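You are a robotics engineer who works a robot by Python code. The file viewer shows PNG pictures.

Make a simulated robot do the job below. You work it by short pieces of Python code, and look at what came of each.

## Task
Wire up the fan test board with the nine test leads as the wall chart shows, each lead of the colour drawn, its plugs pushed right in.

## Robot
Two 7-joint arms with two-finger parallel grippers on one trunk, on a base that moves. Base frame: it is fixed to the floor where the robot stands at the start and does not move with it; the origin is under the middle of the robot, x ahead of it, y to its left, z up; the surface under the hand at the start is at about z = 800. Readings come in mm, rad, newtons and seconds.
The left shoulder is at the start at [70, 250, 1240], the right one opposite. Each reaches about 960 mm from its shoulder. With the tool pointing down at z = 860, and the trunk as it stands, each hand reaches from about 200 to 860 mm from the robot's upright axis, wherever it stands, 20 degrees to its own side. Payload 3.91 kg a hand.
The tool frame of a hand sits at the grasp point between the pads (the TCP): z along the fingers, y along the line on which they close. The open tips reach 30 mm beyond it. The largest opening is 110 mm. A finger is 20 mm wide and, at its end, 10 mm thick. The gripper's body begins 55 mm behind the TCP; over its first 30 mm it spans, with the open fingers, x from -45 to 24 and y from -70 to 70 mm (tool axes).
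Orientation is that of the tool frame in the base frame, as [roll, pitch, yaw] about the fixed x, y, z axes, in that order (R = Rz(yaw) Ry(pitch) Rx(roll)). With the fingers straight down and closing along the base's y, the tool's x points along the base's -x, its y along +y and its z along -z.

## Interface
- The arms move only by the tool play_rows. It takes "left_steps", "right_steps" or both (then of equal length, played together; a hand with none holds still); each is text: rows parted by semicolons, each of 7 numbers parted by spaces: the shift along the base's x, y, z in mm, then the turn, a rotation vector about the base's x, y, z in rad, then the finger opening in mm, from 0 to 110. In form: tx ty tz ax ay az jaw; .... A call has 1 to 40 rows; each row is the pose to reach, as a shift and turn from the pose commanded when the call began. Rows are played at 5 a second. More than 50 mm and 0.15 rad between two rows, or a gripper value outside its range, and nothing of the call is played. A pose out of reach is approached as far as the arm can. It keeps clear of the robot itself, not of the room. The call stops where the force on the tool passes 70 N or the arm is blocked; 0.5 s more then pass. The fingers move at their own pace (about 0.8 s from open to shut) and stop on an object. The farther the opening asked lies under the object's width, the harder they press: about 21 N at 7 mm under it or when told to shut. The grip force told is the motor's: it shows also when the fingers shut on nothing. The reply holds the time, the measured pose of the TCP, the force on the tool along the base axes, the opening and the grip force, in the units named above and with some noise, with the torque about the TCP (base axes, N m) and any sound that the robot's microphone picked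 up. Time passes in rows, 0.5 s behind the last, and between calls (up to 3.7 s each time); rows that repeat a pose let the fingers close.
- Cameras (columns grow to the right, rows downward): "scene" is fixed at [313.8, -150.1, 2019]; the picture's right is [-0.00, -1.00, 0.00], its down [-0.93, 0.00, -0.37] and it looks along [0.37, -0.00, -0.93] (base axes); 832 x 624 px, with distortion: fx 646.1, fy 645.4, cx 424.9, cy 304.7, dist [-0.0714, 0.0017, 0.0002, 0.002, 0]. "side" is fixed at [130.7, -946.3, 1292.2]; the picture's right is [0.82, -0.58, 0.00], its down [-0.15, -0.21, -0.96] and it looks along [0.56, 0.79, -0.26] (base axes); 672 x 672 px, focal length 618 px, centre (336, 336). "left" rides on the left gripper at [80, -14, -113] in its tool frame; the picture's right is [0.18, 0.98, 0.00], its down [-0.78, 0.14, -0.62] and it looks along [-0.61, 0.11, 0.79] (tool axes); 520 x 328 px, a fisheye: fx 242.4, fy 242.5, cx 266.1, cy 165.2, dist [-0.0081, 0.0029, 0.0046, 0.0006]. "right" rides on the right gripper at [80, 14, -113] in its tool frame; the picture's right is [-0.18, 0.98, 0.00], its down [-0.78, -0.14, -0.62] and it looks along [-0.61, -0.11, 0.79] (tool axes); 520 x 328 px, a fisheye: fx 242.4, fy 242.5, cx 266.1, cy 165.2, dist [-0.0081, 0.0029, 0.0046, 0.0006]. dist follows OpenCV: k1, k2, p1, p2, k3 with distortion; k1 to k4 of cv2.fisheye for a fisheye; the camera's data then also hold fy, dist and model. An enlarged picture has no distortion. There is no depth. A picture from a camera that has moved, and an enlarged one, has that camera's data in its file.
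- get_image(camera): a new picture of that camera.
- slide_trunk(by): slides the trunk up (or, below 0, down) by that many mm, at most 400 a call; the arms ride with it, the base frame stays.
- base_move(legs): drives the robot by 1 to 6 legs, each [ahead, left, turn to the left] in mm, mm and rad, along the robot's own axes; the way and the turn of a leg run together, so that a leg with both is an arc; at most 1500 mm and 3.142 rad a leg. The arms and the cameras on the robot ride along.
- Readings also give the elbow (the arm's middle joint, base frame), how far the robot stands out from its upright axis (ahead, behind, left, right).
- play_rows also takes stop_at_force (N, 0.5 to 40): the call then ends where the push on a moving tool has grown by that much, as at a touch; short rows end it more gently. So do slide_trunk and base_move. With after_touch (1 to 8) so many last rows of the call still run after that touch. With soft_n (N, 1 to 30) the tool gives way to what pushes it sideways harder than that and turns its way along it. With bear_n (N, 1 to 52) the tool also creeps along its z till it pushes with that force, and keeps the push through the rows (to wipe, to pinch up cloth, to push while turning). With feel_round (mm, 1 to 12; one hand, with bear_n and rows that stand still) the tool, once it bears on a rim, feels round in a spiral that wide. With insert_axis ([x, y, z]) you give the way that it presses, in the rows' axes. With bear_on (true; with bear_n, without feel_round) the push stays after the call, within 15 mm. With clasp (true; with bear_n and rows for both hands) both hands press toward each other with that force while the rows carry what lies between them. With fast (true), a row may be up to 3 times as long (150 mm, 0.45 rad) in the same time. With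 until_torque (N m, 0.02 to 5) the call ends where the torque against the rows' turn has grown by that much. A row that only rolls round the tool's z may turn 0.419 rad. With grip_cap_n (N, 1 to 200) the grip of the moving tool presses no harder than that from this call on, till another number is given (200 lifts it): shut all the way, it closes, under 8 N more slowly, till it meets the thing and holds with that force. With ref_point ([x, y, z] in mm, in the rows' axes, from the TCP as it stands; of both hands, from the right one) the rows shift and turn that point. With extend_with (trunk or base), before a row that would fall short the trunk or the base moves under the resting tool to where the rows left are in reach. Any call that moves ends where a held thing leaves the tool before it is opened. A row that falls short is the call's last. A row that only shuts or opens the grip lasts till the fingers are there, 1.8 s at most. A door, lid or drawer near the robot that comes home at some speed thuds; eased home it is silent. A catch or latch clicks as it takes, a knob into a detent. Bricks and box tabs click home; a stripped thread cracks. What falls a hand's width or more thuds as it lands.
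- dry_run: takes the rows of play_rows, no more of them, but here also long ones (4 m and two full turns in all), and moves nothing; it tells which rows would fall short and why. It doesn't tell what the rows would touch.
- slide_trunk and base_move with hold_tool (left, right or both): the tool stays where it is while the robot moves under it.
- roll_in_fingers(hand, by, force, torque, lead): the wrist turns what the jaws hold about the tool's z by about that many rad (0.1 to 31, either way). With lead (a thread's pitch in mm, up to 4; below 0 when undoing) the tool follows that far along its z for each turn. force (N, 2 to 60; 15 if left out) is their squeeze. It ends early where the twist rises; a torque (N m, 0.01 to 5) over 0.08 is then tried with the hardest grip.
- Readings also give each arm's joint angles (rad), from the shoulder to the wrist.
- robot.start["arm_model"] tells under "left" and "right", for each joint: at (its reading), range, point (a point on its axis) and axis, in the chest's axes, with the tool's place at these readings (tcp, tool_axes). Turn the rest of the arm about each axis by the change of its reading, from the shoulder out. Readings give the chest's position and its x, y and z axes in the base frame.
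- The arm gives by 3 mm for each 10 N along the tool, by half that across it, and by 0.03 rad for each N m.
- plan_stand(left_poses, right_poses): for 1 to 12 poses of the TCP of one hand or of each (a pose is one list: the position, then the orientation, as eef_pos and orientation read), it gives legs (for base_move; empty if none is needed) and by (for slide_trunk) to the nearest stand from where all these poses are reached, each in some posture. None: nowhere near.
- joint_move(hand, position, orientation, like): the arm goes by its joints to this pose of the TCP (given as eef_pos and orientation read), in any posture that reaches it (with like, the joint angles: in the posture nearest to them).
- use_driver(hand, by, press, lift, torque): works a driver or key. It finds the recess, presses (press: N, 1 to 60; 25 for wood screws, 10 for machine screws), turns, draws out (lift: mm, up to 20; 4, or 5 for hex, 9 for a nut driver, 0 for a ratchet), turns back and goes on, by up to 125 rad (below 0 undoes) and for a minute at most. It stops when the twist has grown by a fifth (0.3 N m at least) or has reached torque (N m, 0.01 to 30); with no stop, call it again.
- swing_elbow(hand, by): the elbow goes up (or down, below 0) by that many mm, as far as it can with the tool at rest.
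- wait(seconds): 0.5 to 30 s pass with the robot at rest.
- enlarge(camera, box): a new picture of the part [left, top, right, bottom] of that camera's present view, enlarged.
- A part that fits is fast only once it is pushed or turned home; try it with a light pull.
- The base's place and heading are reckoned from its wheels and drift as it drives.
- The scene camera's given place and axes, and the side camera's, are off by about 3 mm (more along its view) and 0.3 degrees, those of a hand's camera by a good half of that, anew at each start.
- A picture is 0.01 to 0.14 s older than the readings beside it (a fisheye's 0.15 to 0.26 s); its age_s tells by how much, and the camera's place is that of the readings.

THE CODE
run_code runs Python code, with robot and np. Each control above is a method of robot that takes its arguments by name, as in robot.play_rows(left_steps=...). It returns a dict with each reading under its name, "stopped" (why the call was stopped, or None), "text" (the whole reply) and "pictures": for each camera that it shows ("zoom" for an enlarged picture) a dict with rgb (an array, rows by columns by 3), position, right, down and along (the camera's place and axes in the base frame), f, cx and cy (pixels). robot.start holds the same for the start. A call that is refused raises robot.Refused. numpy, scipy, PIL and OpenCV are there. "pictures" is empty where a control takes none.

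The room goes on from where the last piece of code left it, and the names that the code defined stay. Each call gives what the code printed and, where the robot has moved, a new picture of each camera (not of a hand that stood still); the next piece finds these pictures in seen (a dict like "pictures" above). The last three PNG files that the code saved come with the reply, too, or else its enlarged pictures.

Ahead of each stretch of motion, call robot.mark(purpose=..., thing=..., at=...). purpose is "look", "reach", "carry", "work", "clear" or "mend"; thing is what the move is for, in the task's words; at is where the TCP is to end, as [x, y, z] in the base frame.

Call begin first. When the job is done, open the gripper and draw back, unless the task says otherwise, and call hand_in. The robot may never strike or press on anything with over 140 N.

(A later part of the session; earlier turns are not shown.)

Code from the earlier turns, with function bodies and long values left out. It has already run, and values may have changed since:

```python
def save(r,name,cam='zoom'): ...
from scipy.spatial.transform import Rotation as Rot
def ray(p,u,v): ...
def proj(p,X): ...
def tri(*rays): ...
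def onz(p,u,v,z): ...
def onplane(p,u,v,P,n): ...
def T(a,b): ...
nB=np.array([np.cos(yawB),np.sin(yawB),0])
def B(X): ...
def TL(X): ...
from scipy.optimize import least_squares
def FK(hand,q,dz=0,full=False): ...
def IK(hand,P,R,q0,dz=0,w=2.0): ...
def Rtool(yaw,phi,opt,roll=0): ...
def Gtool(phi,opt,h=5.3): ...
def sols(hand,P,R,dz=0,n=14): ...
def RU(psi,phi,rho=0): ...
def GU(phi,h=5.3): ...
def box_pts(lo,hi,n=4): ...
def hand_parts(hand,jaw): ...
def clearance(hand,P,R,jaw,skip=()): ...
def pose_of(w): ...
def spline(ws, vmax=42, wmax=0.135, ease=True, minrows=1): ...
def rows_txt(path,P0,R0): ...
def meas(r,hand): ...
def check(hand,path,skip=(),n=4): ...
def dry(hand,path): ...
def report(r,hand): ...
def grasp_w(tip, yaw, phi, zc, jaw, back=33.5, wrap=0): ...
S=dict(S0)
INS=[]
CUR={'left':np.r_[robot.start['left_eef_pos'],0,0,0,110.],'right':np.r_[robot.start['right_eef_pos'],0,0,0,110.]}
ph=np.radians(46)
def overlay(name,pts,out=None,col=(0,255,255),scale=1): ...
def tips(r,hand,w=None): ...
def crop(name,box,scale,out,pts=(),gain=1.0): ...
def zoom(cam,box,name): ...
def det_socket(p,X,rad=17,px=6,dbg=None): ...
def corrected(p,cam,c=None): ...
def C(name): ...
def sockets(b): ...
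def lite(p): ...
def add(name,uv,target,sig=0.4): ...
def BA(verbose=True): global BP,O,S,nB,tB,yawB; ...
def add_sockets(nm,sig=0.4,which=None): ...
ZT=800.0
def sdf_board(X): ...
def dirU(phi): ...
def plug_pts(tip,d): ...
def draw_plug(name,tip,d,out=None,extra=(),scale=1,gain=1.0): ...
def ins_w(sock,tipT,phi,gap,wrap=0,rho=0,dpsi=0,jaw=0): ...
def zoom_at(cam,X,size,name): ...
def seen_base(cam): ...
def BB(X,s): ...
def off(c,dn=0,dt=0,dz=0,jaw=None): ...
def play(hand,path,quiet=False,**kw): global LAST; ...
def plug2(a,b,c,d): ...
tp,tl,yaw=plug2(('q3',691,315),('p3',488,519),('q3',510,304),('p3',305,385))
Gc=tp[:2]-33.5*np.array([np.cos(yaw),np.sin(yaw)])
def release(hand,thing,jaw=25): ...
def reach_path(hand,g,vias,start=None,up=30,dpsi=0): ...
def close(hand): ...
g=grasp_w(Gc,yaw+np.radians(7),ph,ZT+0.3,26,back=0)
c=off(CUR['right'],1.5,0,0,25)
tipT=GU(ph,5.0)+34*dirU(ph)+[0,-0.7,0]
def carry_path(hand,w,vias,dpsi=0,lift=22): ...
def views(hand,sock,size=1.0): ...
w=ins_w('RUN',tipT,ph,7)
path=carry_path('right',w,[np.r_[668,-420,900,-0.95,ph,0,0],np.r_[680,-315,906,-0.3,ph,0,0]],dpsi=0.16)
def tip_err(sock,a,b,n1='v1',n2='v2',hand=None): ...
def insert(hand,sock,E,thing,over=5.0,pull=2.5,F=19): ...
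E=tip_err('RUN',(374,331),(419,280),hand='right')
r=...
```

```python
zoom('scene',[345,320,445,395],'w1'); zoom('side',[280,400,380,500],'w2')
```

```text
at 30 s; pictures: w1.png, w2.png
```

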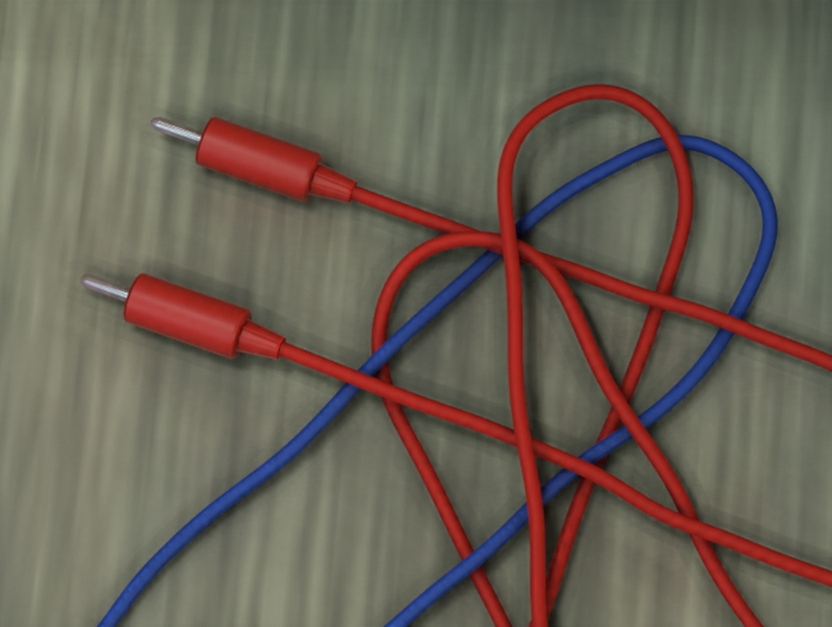

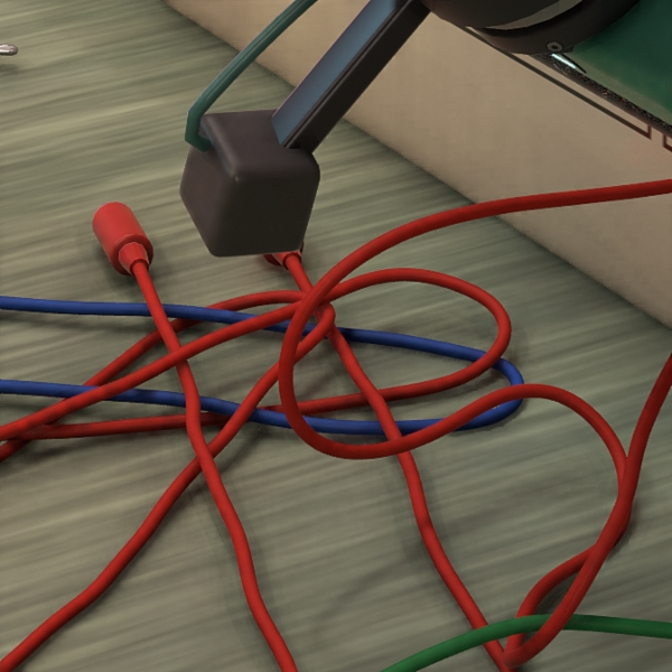

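```python
def plug1(name,a,b,zt=805.6,zl=806.0):
    q=C(name); tp=onz(q,*a,zt); tl=onz(q,*b,zl); yaw=np.arctan2(*(tp-tl)[1::-1])
    d=(tp-tl)/np.linalg.norm(tp-tl); mid=(tp+tl)/2; G=mid+(26-33.5)*d
    print('tip',tp,'tail',tl,'len',np.linalg.norm(tp-tl).round(1),'yaw',np.degrees(yaw).round(1),'G',G)
    return G[:2],yaw
def gw(G,yaw,phi,psi_near,jaw=26,zc=0.2):
    g=grasp_w(G,yaw,phi,ZT+zc,jaw,back=0); g[3]+=2*np.pi*np.round((psi_near-g[3])/(2*np.pi)); return g
def simq(hand,path,q0=None):
    q=np.array(LASTQ[hand] if q0 is None else q0); out=[]
    for w in path:
        q,e=IK(hand,*pose_of(w),q,w=8.0); out.append(np.r_[q,e])
    return np.array(out)
LASTQ={'left':robot.start['left_joint angles'],'right':r['right_joint angles']}
G,yaw=plug1('w1',(152,121),(353,191)); plug1('w1',(82,279),(283,348))
phB=-np.radians(48)
g=gw(G,yaw,phB,-1.8)
c=off(CUR['right'],1.5,0,0,25)
path=reach_path('right',g,[off(c,-26,0,28),np.r_[650,-200,955,-0.75,0.05,0,26]],start=c); print(len(path)); check('right',path[1:],n=6)
tipT=GU(phB,5.3)+33.5*dirU(phB)
w=ins_w('SW_IN',tipT,phB,7,wrap=-1); print(w,clearance('right',*pose_of(ins_w('SW_IN',tipT,phB,-14,wrap=-1)),11)[:5])
p2=spline([g,g+[0,0,22,0,0,0,0],np.r_[705,30,905,-2.5,phB+0.2,0,0],off(w,-22,0,4),w]); check('right',p2)
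print(simq('right',np.vstack([path,p2])))
dry('right',np.vstack([path,p2]))
```

```text
tip [734.7  -27.26 805.6 ] tail [716.97 -75.68 806.  ] len 51.6 yaw 69.9 G [723.26 -58.52 805.86]
tip [695.24 -12.15 805.6 ] tail [678.18 -60.09 806.  ] len 50.9 yaw 70.4 G [684.19 -43.18 805.86]
26
clear: [(-0.3, 'body', 'knob', 15), (0.2, 'fing', 'table', 24), (3.6, 'body', 'supply', 17), (14.7, 'body', 'reg', 15), (18.4, 'body', 'face', 19), (18.6, 'wrist', 'knob', 18)]
[745.69 145.8  896.51  -3.21  -0.84   0.     0.  ] [(6.1, 'fing', 'face'), (9.8, 'body', 'lamp'), (18.5, 'flange', 'lamp'), (26.1, 'cam', 'switch'), (39.0, 'cam', 'lamp')]
clear: [(13.9, 'fing', 'table', 0), (18.4, 'body', 'face', 0), (19.3, 'cam', 'supply', 0), (23.2, 'body', 'supply', 2)]
[[ 1.36  0.77 -1.79  1.61 -2.61  0.88 -1.74  0.01]
 [ 1.39  0.81 -1.79  1.7  -2.6   0.94 -1.73  0.04]
 [ 1.42  0.8  -1.78  1.75 -2.47  1.07 -1.71  0.06]
 [ 1.44  0.77 -1.76  1.75 -2.34  1.18 -1.7   0.05]
 [ 1.45  0.74 -1.73  1.72 -2.21  1.26 -1.67  0.05]
 [ 1.45  0.71 -1.71  1.69 -2.1   1.32 -1.64  0.04]
 [ 1.45  0.69 -1.68  1.65 -1.99  1.38 -1.61  0.04]
 [ 1.44  0.66 -1.65  1.6  -1.89  1.42 -1.56  0.03]
 [ 1.43  0.64 -1.61  1.56 -1.8   1.45 -1.52  0.03]
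 [ 1.42  0.62 -1.58  1.51 -1.71  1.46 -1.47  0.03]
 [ 1.4   0.6  -1.55  1.46 -1.64  1.47 -1.41  0.02]
 [ 1.37  0.59 -1.52  1.41 -1.58  1.45 -1.35  0.02]
 [ 1.35  0.57 -1.49  1.36 -1.52  1.43 -1.29  0.02]
 [ 1.32  0.56 -1.46  1.33 -1.48  1.39 -1.23  0.02]
 [ 1.29  0.55 -1.43  1.3  -1.44  1.34 -1.16  0.02]
 [ 1.26  0.55 -1.4   1.28 -1.41  1.27 -1.1   0.02]
 [ 1.23  0.55 -1.37  1.28 -1.39  1.19 -1.03  0.03]
 [ 1.19  0.55 -1.34  1.28 -1.39  1.1  -0.96  0.04]
 [ 1.15  0.54 -1.32  1.28 -1.39  0.99 -0.89  0.05]
 [ 1.1   0.54 -1.31  1.28 -1.42  0.87 -0.82  0.06]
 [ 1.05  0.52 -1.3   1.26 -1.44  0.75 -0.79  0.04]
 [ 1.01  0.49 -1.29  1.21 -1.43  0.73 -0.85  0.05]
 [ 1.    0.48 -1.29  1.19 -1.42  0.72 -0.88  0.03]
 [ 0.99  0.47 -1.29  1.17 -1.41  0.72 -0.89  0.02]
 [ 0.98  0.47 -1.29  1.16 -1.41  0.71 -0.9   0.01]
 [ 0.98  0.47 -1.28  1.16 -1.41  0.71 -0.91  0.  ]
 [ 1.    0.48 -1.29  1.19 -1.42  0.72 -0.88  0.03]
 [ 1.04  0.5  -1.33  1.26 -1.51  0.71 -0.7   0.16]
 [ 1.09  0.49 -1.38  1.34 -1.74  0.7  -0.35  0.32]
 [ 1.11  0.45 -1.39  1.39 -1.95  0.76 -0.04  0.26]
 [ 1.12  0.4  -1.39  1.41 -2.11  0.84  0.22  0.18]
 [ 1.13  0.34 -1.39  1.41 -2.24  0.93  0.43  0.13]
 [ 1.12  0.27 -1.38  1.4  -2.36  1.    0.61  0.11]
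 [ 1.11  0.21 -1.38  1.37 -2.48  1.06  0.79  0.1 ]
 [ 1.09  0.14 -1.37  1.34 -2.61  1.11  0.94  0.08]
 [ 1.08  0.07 -1.38  1.28 -2.72  1.17  1.09  0.07]
 [ 1.07 -0.01 -1.38  1.21 -2.82  1.23  1.22  0.07]
 [ 1.12 -0.1  -1.47  1.1  -2.84  1.26  1.38  0.11]
 [ 1.14 -0.15 -1.49  0.98 -2.84  1.23  1.41  0.06]
 [ 1.14 -0.17 -1.48  0.93 -2.84  1.19  1.39  0.04]]
dry: every row is in reach
at 30 s; pictures: scene, side
```

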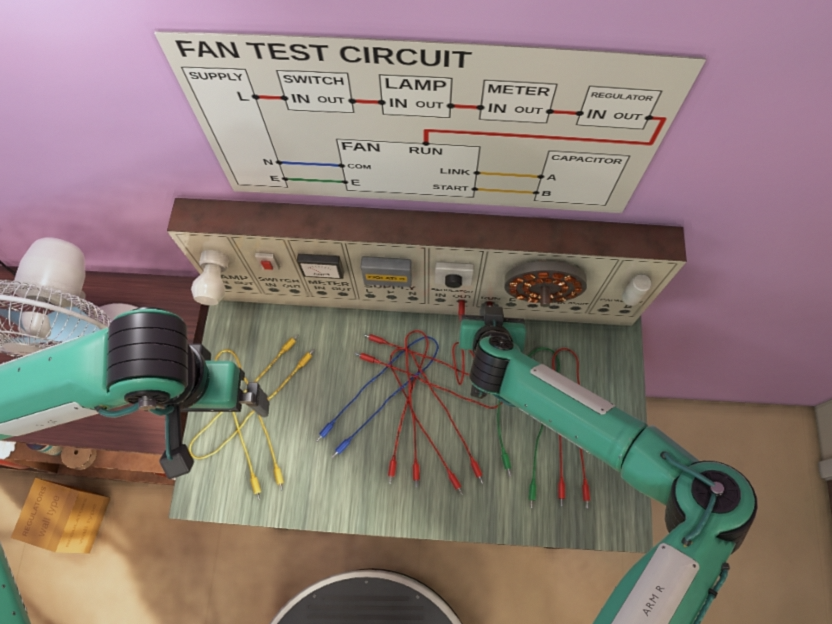

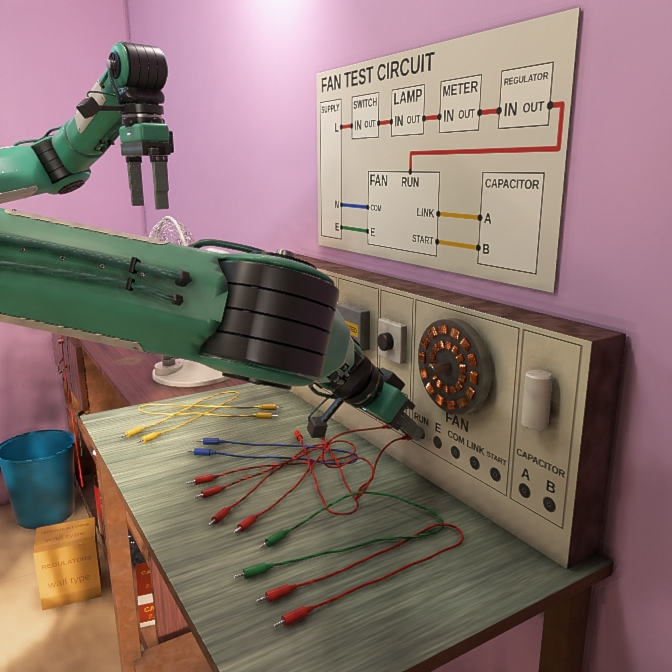

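```python
plug1('k8',(448,32),(390,95)); plug1('k8',(503,80),(445,143))
phB=-np.radians(50)
g=gw(G,yaw,phB,-1.8)
p1=spline([c,off(c,-28,0,26),np.r_[640,-190,935,-0.75,0.05,0,26],g+[-32,-18,58,0.08,0.1,0,0],g+[-3,-2,17,0,0,0,0]])
path=np.vstack([p1,g+[0,0,7,0,0,0,0],g+[0,0,1.5,0,0,0,0],g]); print(len(path)); check('right',path[1:],n=6)
tipT=GU(phB,5.3)+33.5*dirU(phB)
print(clearance('right',*pose_of(ins_w('SW_IN',tipT,phB,-14,wrap=-1)),11)[:5])
release('right','red lead plug in FAN RUN')
robot.mark(purpose='reach',thing='second red lead, first plug',at=g[:3].tolist())
r=play('right',path)
if not r['stopped'] and abs(r['right_force'][2])<8: r=close('right')
zoom('right',[215,60,325,170],'k2')
```

```text
tip [734.44 102.33 805.6 ] tail [695.05 133.53 806.  ] len 50.3 yaw -38.4 G [708.86 122.59 805.86]
tip [704.44  67.62 805.6 ] tail [665.74  98.96 806.  ] len 49.8 yaw -39.0 G [679.26  88.01 805.86]
26
clear: [(0.2, 'fing', 'table', 24), (19.2, 'body', 'face', 22), (20.4, 'fing', 'plug RUN', 0), (21.1, 'cam', 'supply', 22), (24.4, 'body', 'plug REG_OUT', 24), (25.4, 'body', 'knob', 14)]
[(6.6, 'fing', 'face'), (14.3, 'body', 'lamp'), (22.2, 'flange', 'lamp'), (32.1, 'cam', 'switch'), (38.8, 'cam', 'lamp')]
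t 36.2 stopped None | P [717.8 -74.7 827.5] err [ 0.23 -0.64  0.36] rot err mrad [-3.35  4.39 -0.33] F [0.7, 0.4, -0.3] M [-0.01, -0.01, -0.02] w 25.1 g 0.1
   q [0.96, 0.485, -1.269, 1.187, -1.393, 0.696, -0.927] elbow [371.1, -419.5, 1035.0] trunk [-676.0, 264.0]
   > right joints allow a turn about the tool's z of: [5.061, -1.92]
t 37.0 stopped None | P [717.9 -74.8 827.3] err [ 0.33 -0.74  0.16] rot err mrad [-1.85 -3.15  1.87] F [0.5, 1.3, -0.4] M [0.02, -0.03, -0.01] w 11.0 g 20.7
   q [0.958, 0.487, -1.269, 1.189, -1.396, 0.689, -0.93] elbow [370.3, -421.0, 1038.4] trunk [-676.0, 264.0]
   > right joints allow a turn about the tool's z of: [5.061, -1.92]
at 37 s; pictures: scene, right, side, k2.png
```

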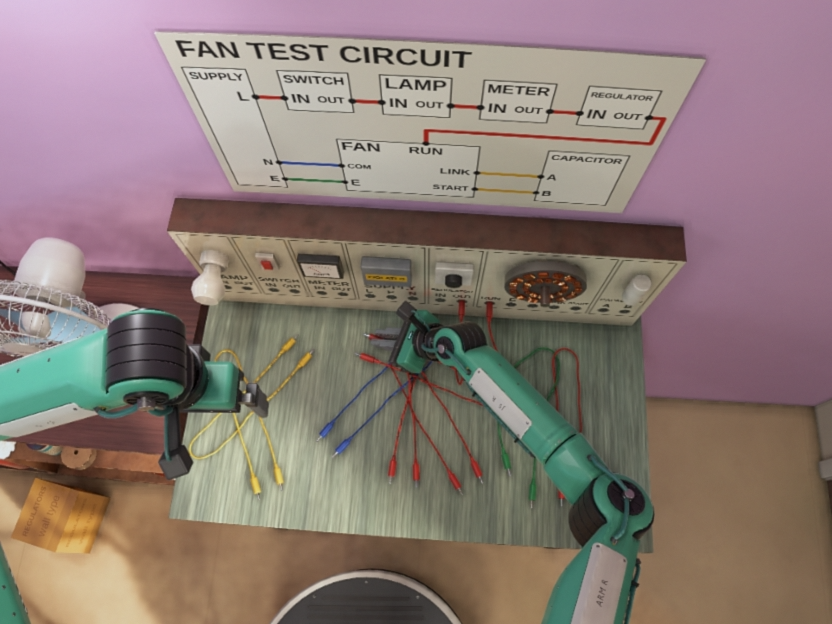

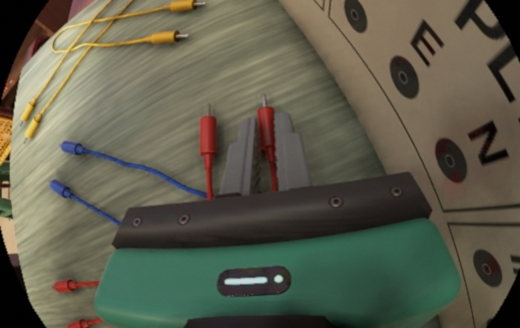

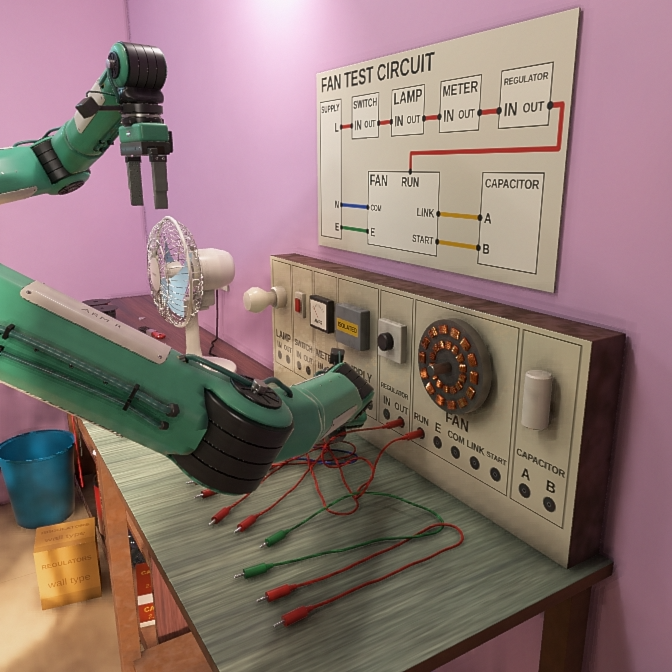

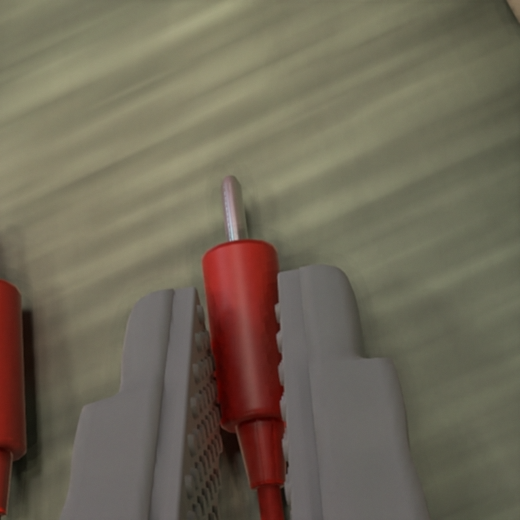

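```python
P,R=meas(r,'right'); X=onz(C('k2'),231,176,805.8); print(R.T@(X-P),tipT)
w=ins_w('SW_IN',tipT,phB,7,wrap=-1); c=CUR['right']
path=spline([c,c+[-4,6,20,-0.08,0,0,0],np.r_[705,35,897,-2.55,phB+0.05,0,0],off(w,-20,-6,3)+[0,0,0,0.04,0,0,0],w]); check('right',path)
robot.mark(purpose='carry',thing='red lead plug to SWITCH IN',at=ins_w('SW_IN',tipT,phB,-14,wrap=-1)[:3].tolist())
r=play('right',path)
def views(hand,sock,size=1.0):
    X=S[sock]-18*nB
    zoom_at('side',X,75*size,'v1'); zoom_at('scene',X,100*size,'v2'); zoom(hand,[215,55,325,165],'v3')
views('right','SW_IN')
```

```text
[17.77 -0.22 54.57] [15.59  0.   52.26]
clear: [(13.2, 'fing', 'table', 0), (24.0, 'body', 'face', 0), (24.9, 'cam', 'supply', 0), (27.0, 'body', 'lamp', 11)]
t 40.6 stopped None | P [743.6 145.  896.6] err [-1.14 -0.86  0.65] rot err mrad [ 0.82  6.62 -0.52] F [0.3, 0.0, -0.9] M [0.0, 0.01, -0.02] w 11.0 g 20.8
   q [1.192, -0.147, -1.602, 0.983, -2.787, 1.192, 1.494] elbow [435.1, -171.6, 1099.0] trunk [-676.0, 264.0]
   > right joints allow a turn about the tool's z of: [1.571, -4.887]
at 41 s; pictures: scene, right, side, v1.png, v2.png, v3.png
```

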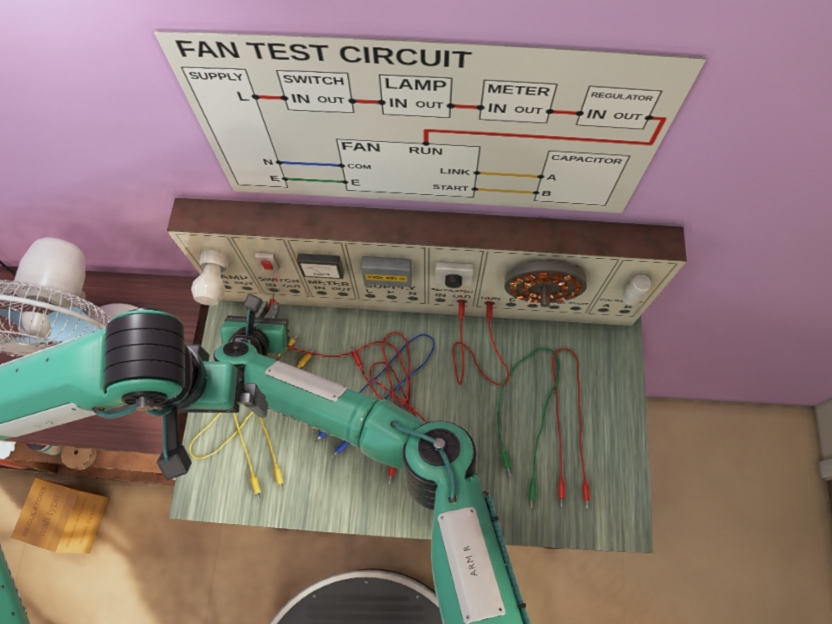

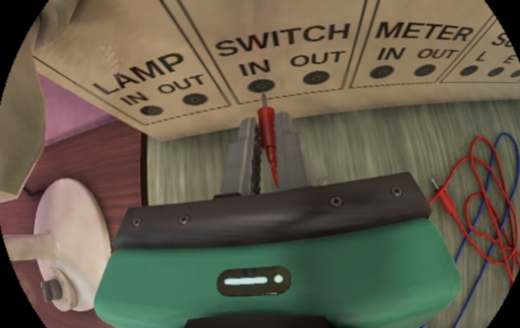

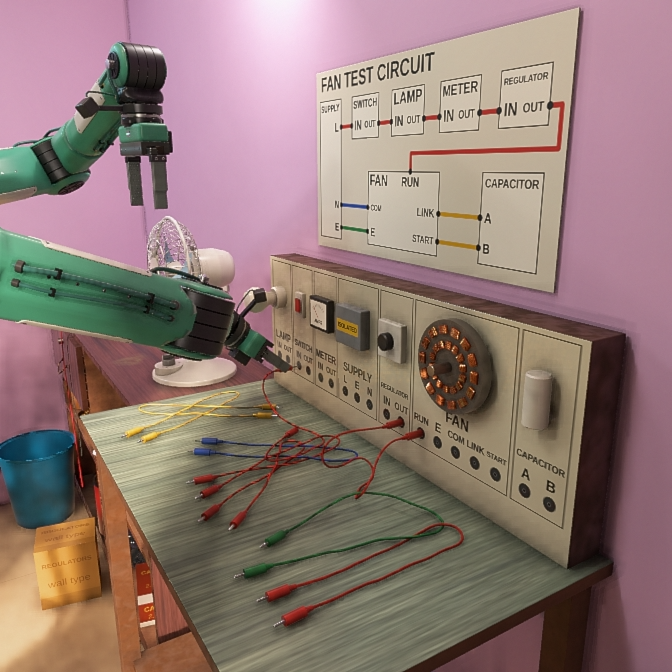

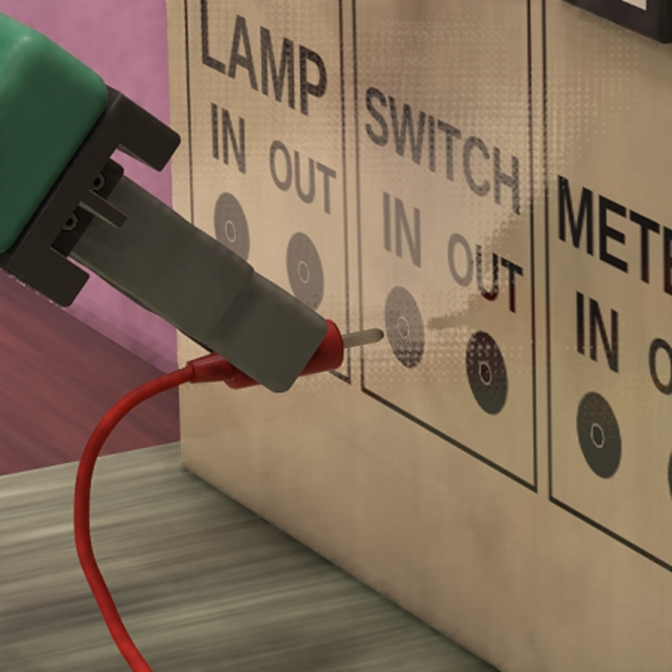

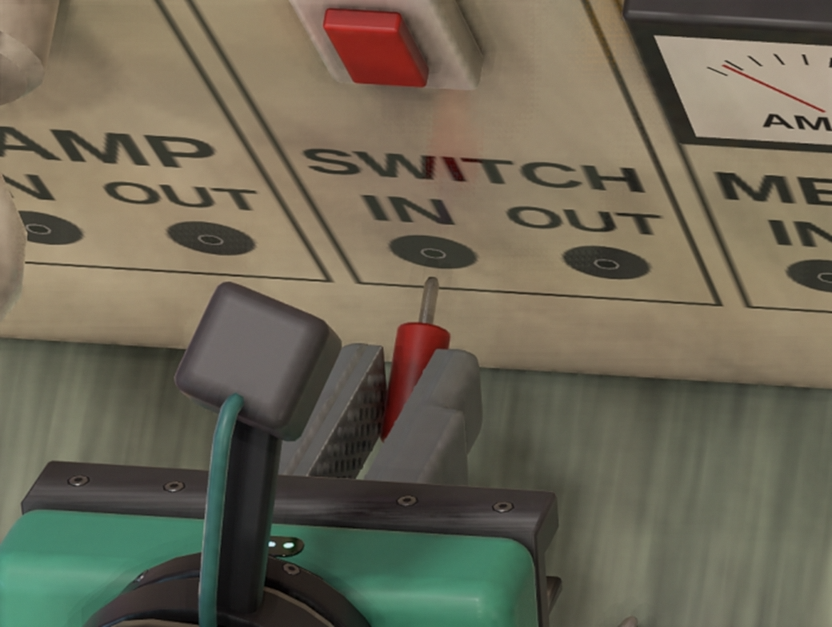

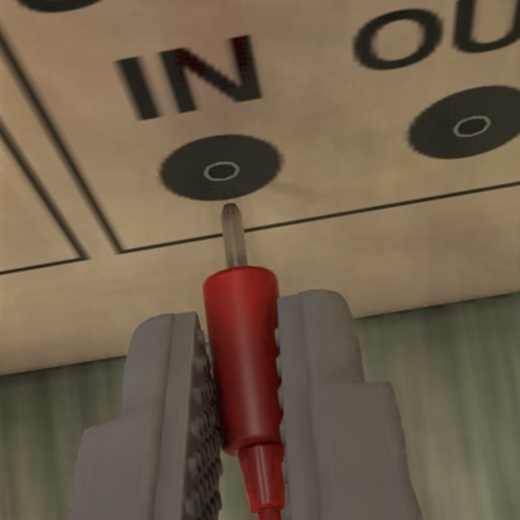

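```python
def tip_err_hand(sock,a,b,sb,n1='v1'):
    q=C('v3'); du=proj(q,S[sock])-np.array(sb)
    X,e=tri(ray(C(n1),*a),ray(q,*(np.array(b)+du))); E=BB(X,sock); print('by hand cam',E,'res',round(e[0],2),'du',du); return E
E1=tip_err('SW_IN',(383,334),(432,277),hand='right'); E2=tip_err_hand('SW_IN',(383,334),(231,203),(222,171))
E=(E1+E2)/2
print(clearance('right',*pose_of(off(CUR['right'],-E[0]+14,-E[1],-E[2])),11)[:3])
if np.abs(E[1:]).max()<3 and np.abs(E1-E2).max()<1.2: r=insert('right','SW_IN',E,'push red plug into SWITCH IN')
zoom('scene',[280,315,450,442],'w')
```

```text
tip vs socket (n,t,z) [-6.18 -0.63 -0.58] res 0.04
 tip in commanded tool [15.68  0.63 53.26] assumed [15.59  0.   52.26]
by hand cam [-5.97 -0.76 -0.46] res 0.23 du [ 4.9  -8.64]
[(7.6, 'fing', 'face'), (14.6, 'body', 'lamp'), (22.2, 'flange', 'lamp')]
t 44.0 stopped None | P [764.6 145.6 898. ] err [2.28 0.2  1.53] rot err mrad [0.42 0.64 1.48] F [2.6, -0.5, 0.3] M [-0.03, -0.03, 0.02] w 11.0 g 21.0
   q [1.29, -0.187, -1.78, 0.888, -2.625, 1.093, 1.564] elbow [442.2, -161.5, 1133.0] trunk [-676.0, 264.0]
   > right joints allow a turn about the tool's z of: [1.571, -4.887]
   > heard: snap
advance 19.833693068518922 home 20.07307689689288
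at 44 s; pictures: scene, right, side, v1.png, v2.png, w.png
```

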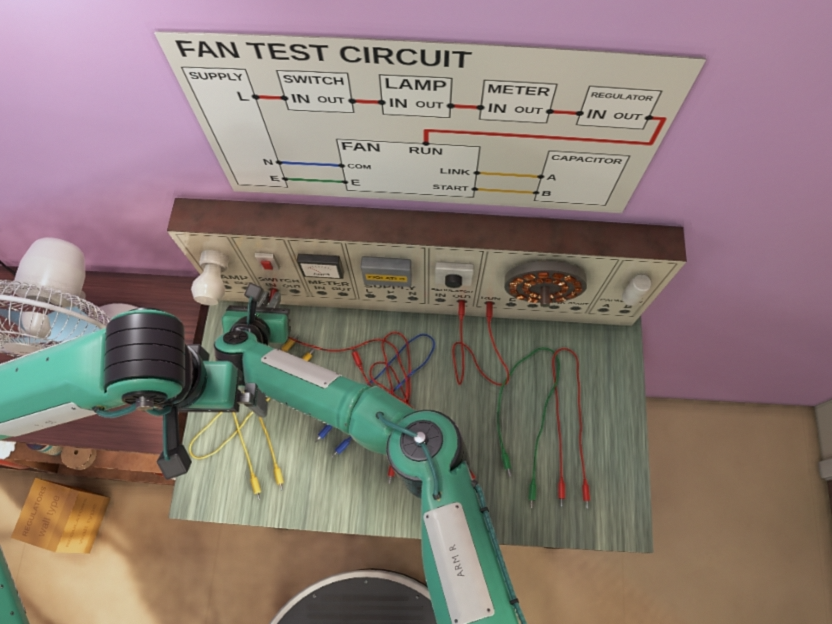

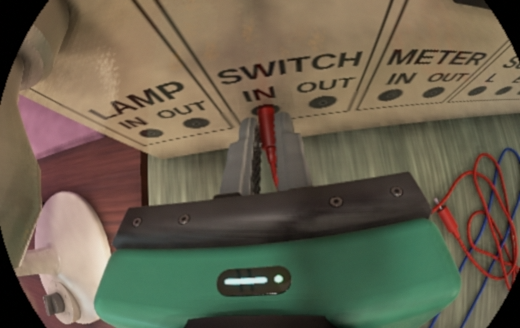

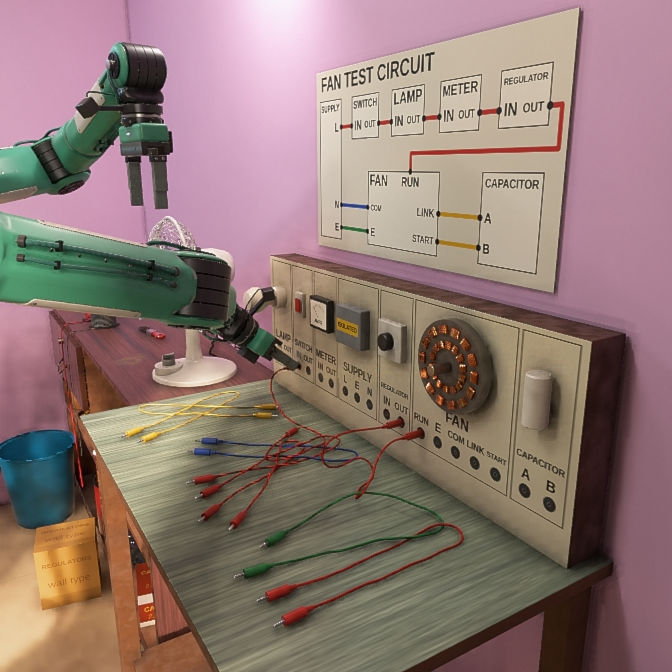

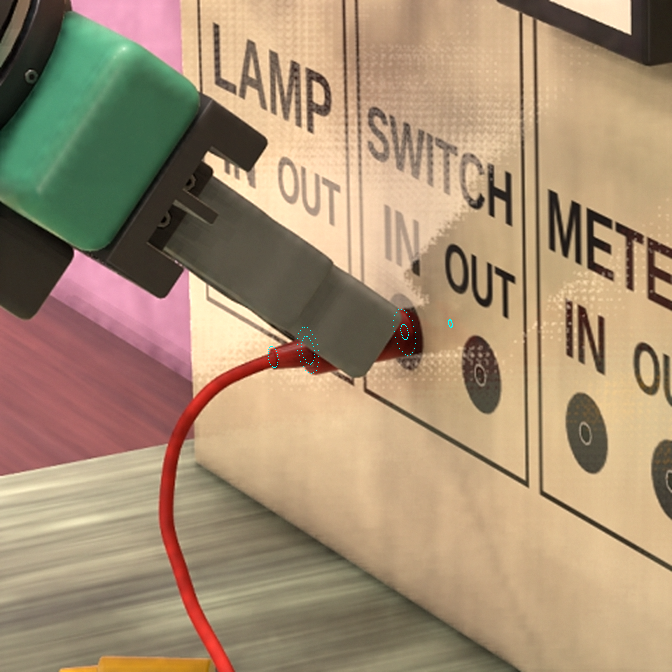

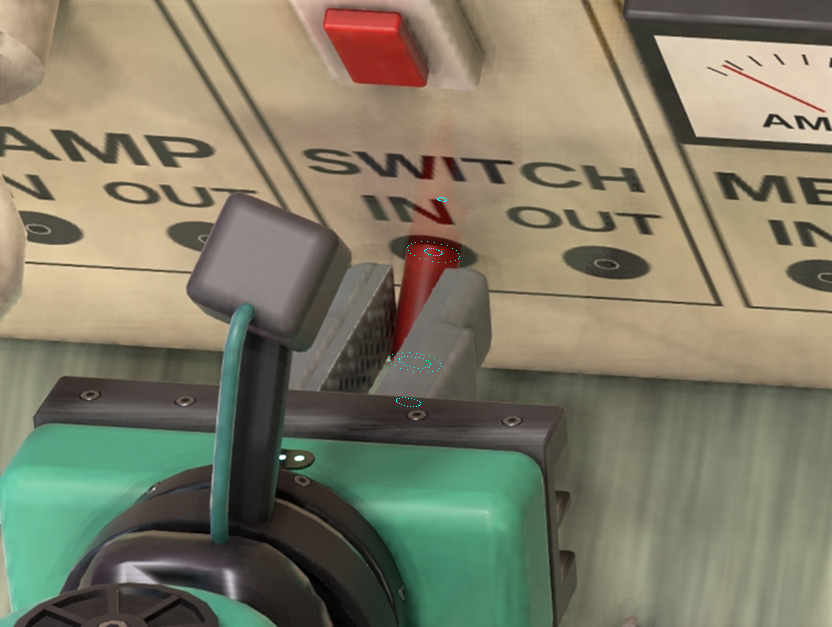

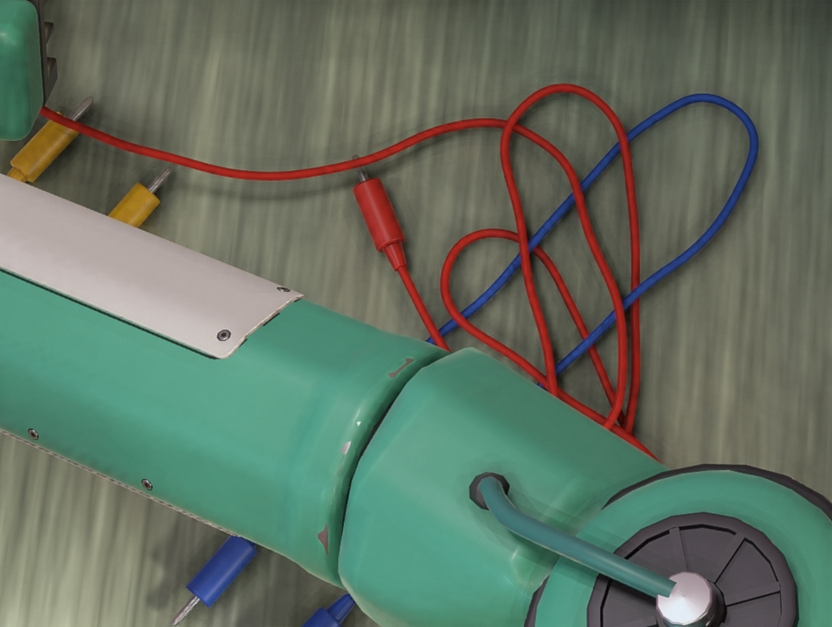

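```python
zoom('scene',[325,330,405,390],'w1'); zoom('side',[260,400,340,480],'w2')
```

```text
at 44 s; pictures: w1.png, w2.png
```

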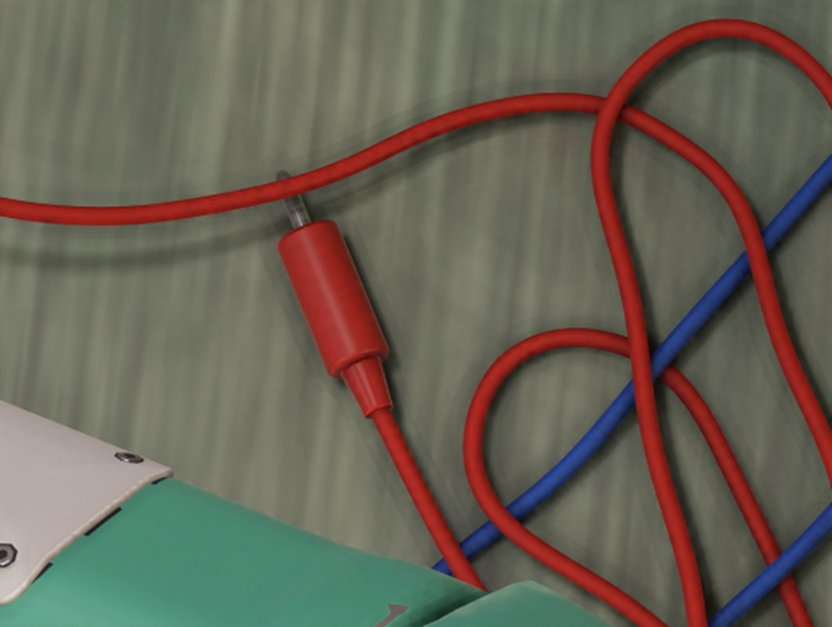

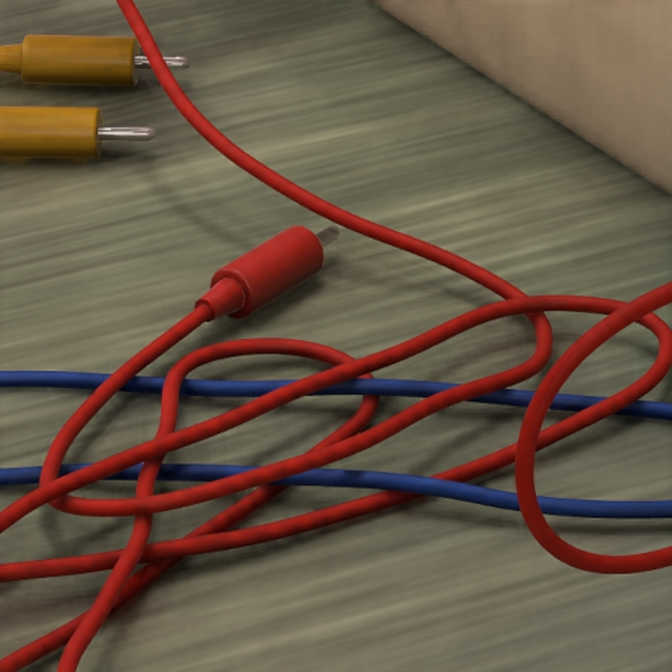

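```python
tp,tl,yaw=plug2(('w1',283,171),('w2',338,231),('w1',379,412),('w2',203,310))
G,yaw=plug1('w1',(283,171),(379,412),tp[2],tl[2])
g=gw(G,yaw,phB,-3)
c=off(CUR['right'],1.5,0,0,25)
def fin(p1,g): return np.vstack([p1,g+[0,0,7,0,0,0,0],g+[0,0,1.5,0,0,0,0],g])
path=fin(spline([c,off(c,-28,-2,20),np.r_[690,50,905,-3.0,phB,0,26],g+[-4,2,45,0,0,0,0],g+[0,0,17,0,0,0,0]]),g); print(len(path)); check('right',path[1:],n=6)
release('right','red lead plug in SWITCH IN')
robot.mark(purpose='reach',thing='second red lead, second plug',at=g[:3].tolist())
r=play('right',path)
if not r['stopped'] and abs(r['right_force'][2])<8: r=close('right')
zoom('right',[215,60,325,170],'k2')
```

```text
tip [709.88  -6.28 805.4 ] tail [662.16 -26.31 805.99] len 51.8 yaw 22.8 [0.04 0.15]
tip [709.92  -6.3  805.4 ] tail [662.3  -26.37 805.99] len 51.7 yaw 22.8 G [679.2  -19.25 805.78]
12
clear: [(0.2, 'fing', 'table', 10), (16.5, 'fing', 'plug SW_IN', 0), (20.4, 'body', 'lamp', 0), (35.1, 'box', 'table', 10), (40.3, 'fing', 'face', 0), (42.6, 'body', 'table', 10)]
t 46.7 stopped None | P [662.4 -26.7 853.8] err [-1.55 -1.03 26.66] rot err mrad [1.14 6.62 0.52] F [-0.3, 0.3, -0.2] M [-0.02, 0.0, -0.01] w 25.9 g 0.0
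   q [1.197, 0.464, -1.773, 1.653, -2.868, 0.845, 1.382] elbow [411.2, -410.1, 1106.9] trunk [-676.0, 264.0]
   > right hand out of reach, approached as far as the arm can: row 9 (row 9: joint 5 at its end (1 is at the shoulder); short by 9.0 mm and 0.0 rad)
   > right joints allow a turn about the tool's z of: [1.92, -4.538]
t 47.5 stopped None | P [662.3 -26.4 853.8] err [-1.65 -0.73 26.66] rot err mrad [ 0.16  7.29 -1.24] F [0.1, -0.4, 0.2] M [0.02, 0.01, 0.0] w 0.0 g 16.1
   q [1.199, 0.464, -1.773, 1.653, -2.866, 0.845, 1.382] elbow [411.2, -410.1, 1106.9] trunk [-676.0, 264.0]
   > right joints allow a turn about the tool's z of: [1.92, -4.538]
at 48 s; pictures: scene, right, side, k2.png
```

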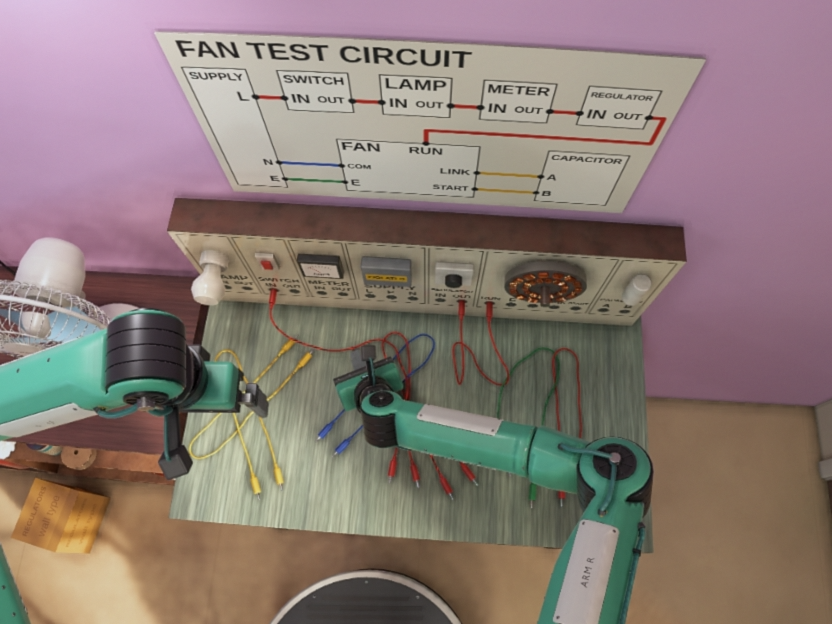

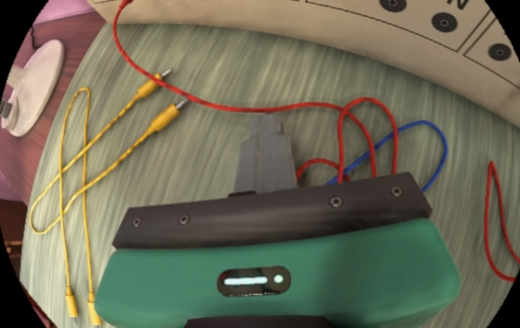

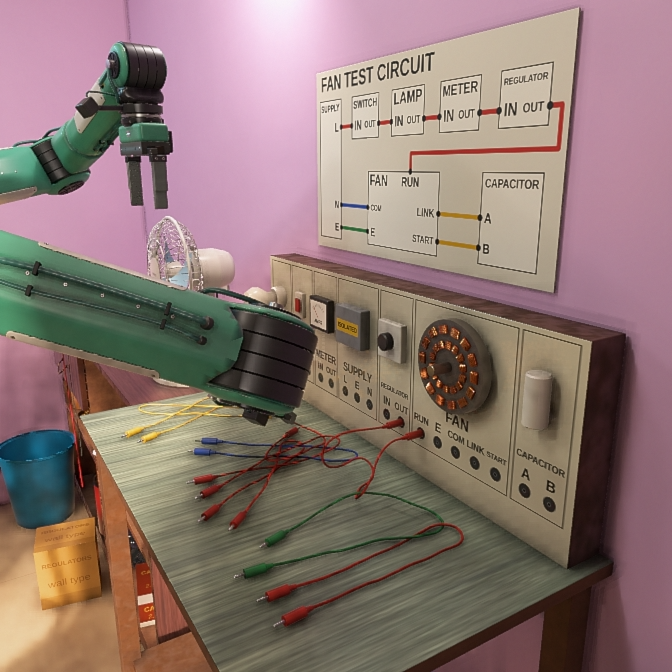

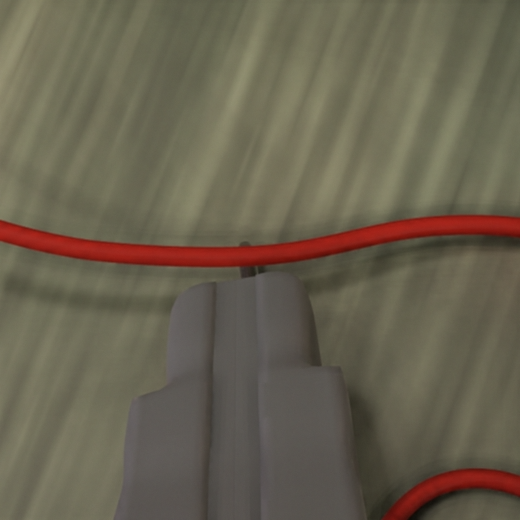

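```python
LASTQ['right']=r['right_joint angles']
CUR['right'][:3]=meas(r,'right')[0]
def IKe(hand,P,R,q0,ez,dz=0):
    def f(q):
        p,r_,pts=FK(hand,q,dz,True)
        return np.r_[p-P,300*Rot.from_matrix(r_@R.T).as_rotvec(),0.3*(pts[3][2]-ez)]
    s=least_squares(f,q0); return s.x,np.abs(s.fun).max()
for phd in (50,45,41):
    g2=gw(G,yaw,-np.radians(phd),-3)
    for ez in (980,1030,1080,1130,1180,1230):
        q,e=IKe('right',*pose_of(g2),np.array(LASTQ['right']),ez); print(phd,ez,q,round(e,1))
    dry('right',fin(spline([CUR['right'],g2+[0,0,17,0,0,0,0]]),g2))
```

```text
50 980 [ 0.78  0.42 -1.25  1.58 -2.93  0.88  0.92] 0.0
50 1030 [ 0.96  0.45 -1.5   1.58 -2.92  0.84  1.14] 0.0
50 1080 [ 1.13  0.44 -1.74  1.58 -2.91  0.81  1.37] 0.0
50 1130 [ 1.29  0.4  -1.98  1.58 -2.92  0.77  1.59] 0.0
50 1180 [ 1.45  0.32 -2.2   1.58 -2.94  0.73  1.85] 0.0
50 1230 [ 1.58  0.19 -2.44  1.58 -2.99  0.7   2.14] 0.0
dry: right hand would fall short: row 1, 2, 3, 4 (row 1: joint 5 at its end (1 is at the shoulder); short by 5.0 mm and 0.0 rad; another posture of the arm reaches the last pose; with extend_with the robot looks for a place from which the rows are in reach)
45 980 [ 0.79  0.4  -1.21  1.56 -2.82  0.96  0.81] 0.0
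45 1030 [ 0.96  0.43 -1.46  1.56 -2.78  0.9   1.02] 0.0
45 1080 [ 1.13  0.43 -1.7   1.56 -2.75  0.84  1.22] 0.0
45 1130 [ 1.29  0.4  -1.93  1.56 -2.74  0.77  1.43] 0.0
45 1180 [ 1.44  0.32 -2.15  1.56 -2.76  0.71  1.67] 0.0
45 1230 [ 1.58  0.21 -2.38  1.56 -2.8   0.64  1.95] 0.0
dry: every row is in reach
41 980 [ 0.8   0.37 -1.18  1.54 -2.74  1.02  0.74] 0.0
41 1030 [ 0.97  0.42 -1.43  1.54 -2.68  0.95  0.94] 0.0
41 1080 [ 1.13  0.42 -1.67  1.54 -2.64  0.87  1.12] 0.0
41 1130 [ 1.29  0.39 -1.89  1.54 -2.61  0.79  1.31] 0.0
41 1180 [ 1.44  0.32 -2.12  1.54 -2.6   0.7   1.52] 0.0
41 1230 [ 1.58  0.22 -2.35  1.54 -2.63  0.61  1.78] 0.0
dry: every row is in reach
at 48 s; pictures: scene, side
```

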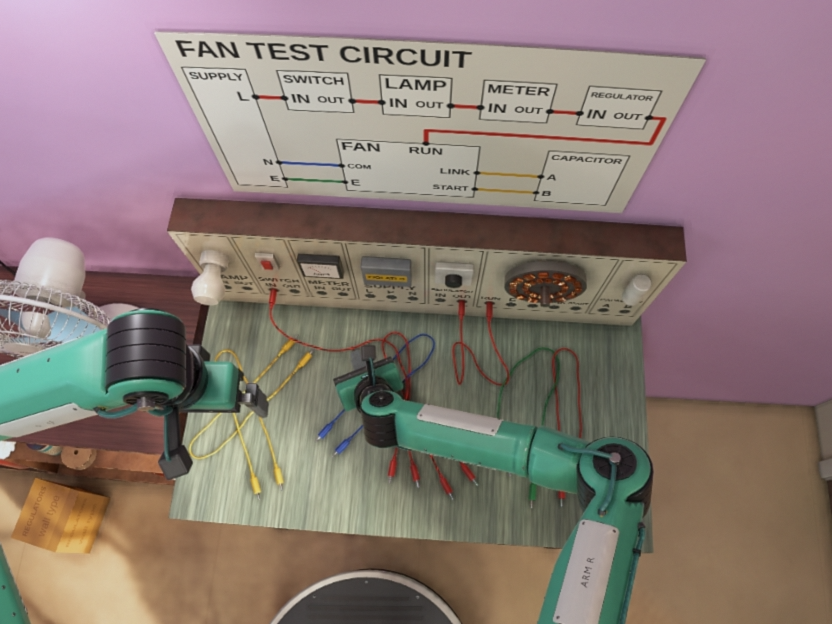

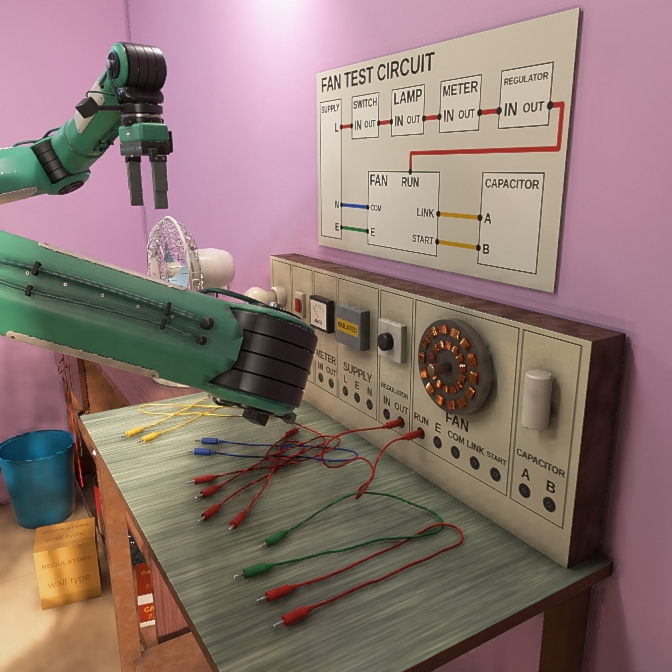

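```python
def go(hand,path,**kw):
    path=np.array(path); P0,R0=pose_of(CUR[hand])
    dp=path if len(path)<=40 else path[np.linspace(0,len(path)-1,40).round().astype(int)]
    d=robot.dry_run(**{hand+'_steps':rows_txt(dp,P0,R0)})['text']
    if 'every row is in reach' not in d: raise RuntimeError(d)
    r=play(hand,path,**kw); LASTQ[hand]=r[hand+'_joint angles']
    if 'out of reach' in r['text']:
        CUR[hand][:3]=meas(r,hand)[0]; raise RuntimeError('fell short')
    if r['stopped']: raise RuntimeError(r['stopped'])
    return r
def grip(hand,r,g):
    P,R=meas(r,hand); e=P-g[:3]
    if np.abs(e).max()>3.5 or abs(r[hand+'_force'][2])>8: raise RuntimeError('off %s'%e)
    cl=CUR[hand].copy(); cl[6]=0
    r=play(hand,[cl,cl]); zoom(hand,[215,60,325,170],'k2'); return r
phB=-np.radians(45)
g=gw(G,yaw,phB,-3); tipT=GU(phB,5.3)+34*dirU(phB)
print(clearance('right',*pose_of(ins_w('L',tipT,phB,-14,wrap=-1)),11)[:5])
c=CUR['right'].copy()
a=(c+g)/2; a[2]=c[2]-3; a[6]=26
path=fin(np.array([a,g+[0,0,20,0,0,0,0],g+[0,0,14,0,0,0,0]]),g)
robot.mark(purpose='mend',thing='second red lead, second plug',at=g[:3].tolist())
r=go('right',path); r=grip('right',r,g)
```

```text
[(5.9, 'fing', 'face'), (13.6, 'cam', 'supply'), (35.6, 'cam', 'face'), (37.0, 'cam', 'meter'), (41.1, 'body', 'supply')]
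t 49.0 stopped None | P [666.5 -23.7 829.7] err [0.33 1.04 1.22] rot err mrad [-3.93  0.94  0.  ] F [0.2, -0.3, 0.2] M [-0.01, 0.01, 0.03] w 26.0 g 0.1
   q [1.201, 0.426, -1.794, 1.58, -2.752, 0.826, 1.312] elbow [414.8, -397.6, 1101.4] trunk [-676.0, 264.0]
   > right joints allow a turn about the tool's z of: [2.443, -5.236]
t 49.8 stopped None | P [666.5 -23.6 829.7] err [0.33 1.14 1.22] rot err mrad [-4.71  2.78  0.01] F [-0.5, -0.2, 0.0] M [0.0, 0.0, -0.01] w 10.8 g 21.0
   q [1.201, 0.426, -1.794, 1.58, -2.751, 0.826, 1.312] elbow [417.2, -397.4, 1101.3] trunk [-676.0, 264.0]
   > right joints allow a turn about the tool's z of: [2.443, -5.236]
at 50 s; pictures: scene, right, side, k2.png
```

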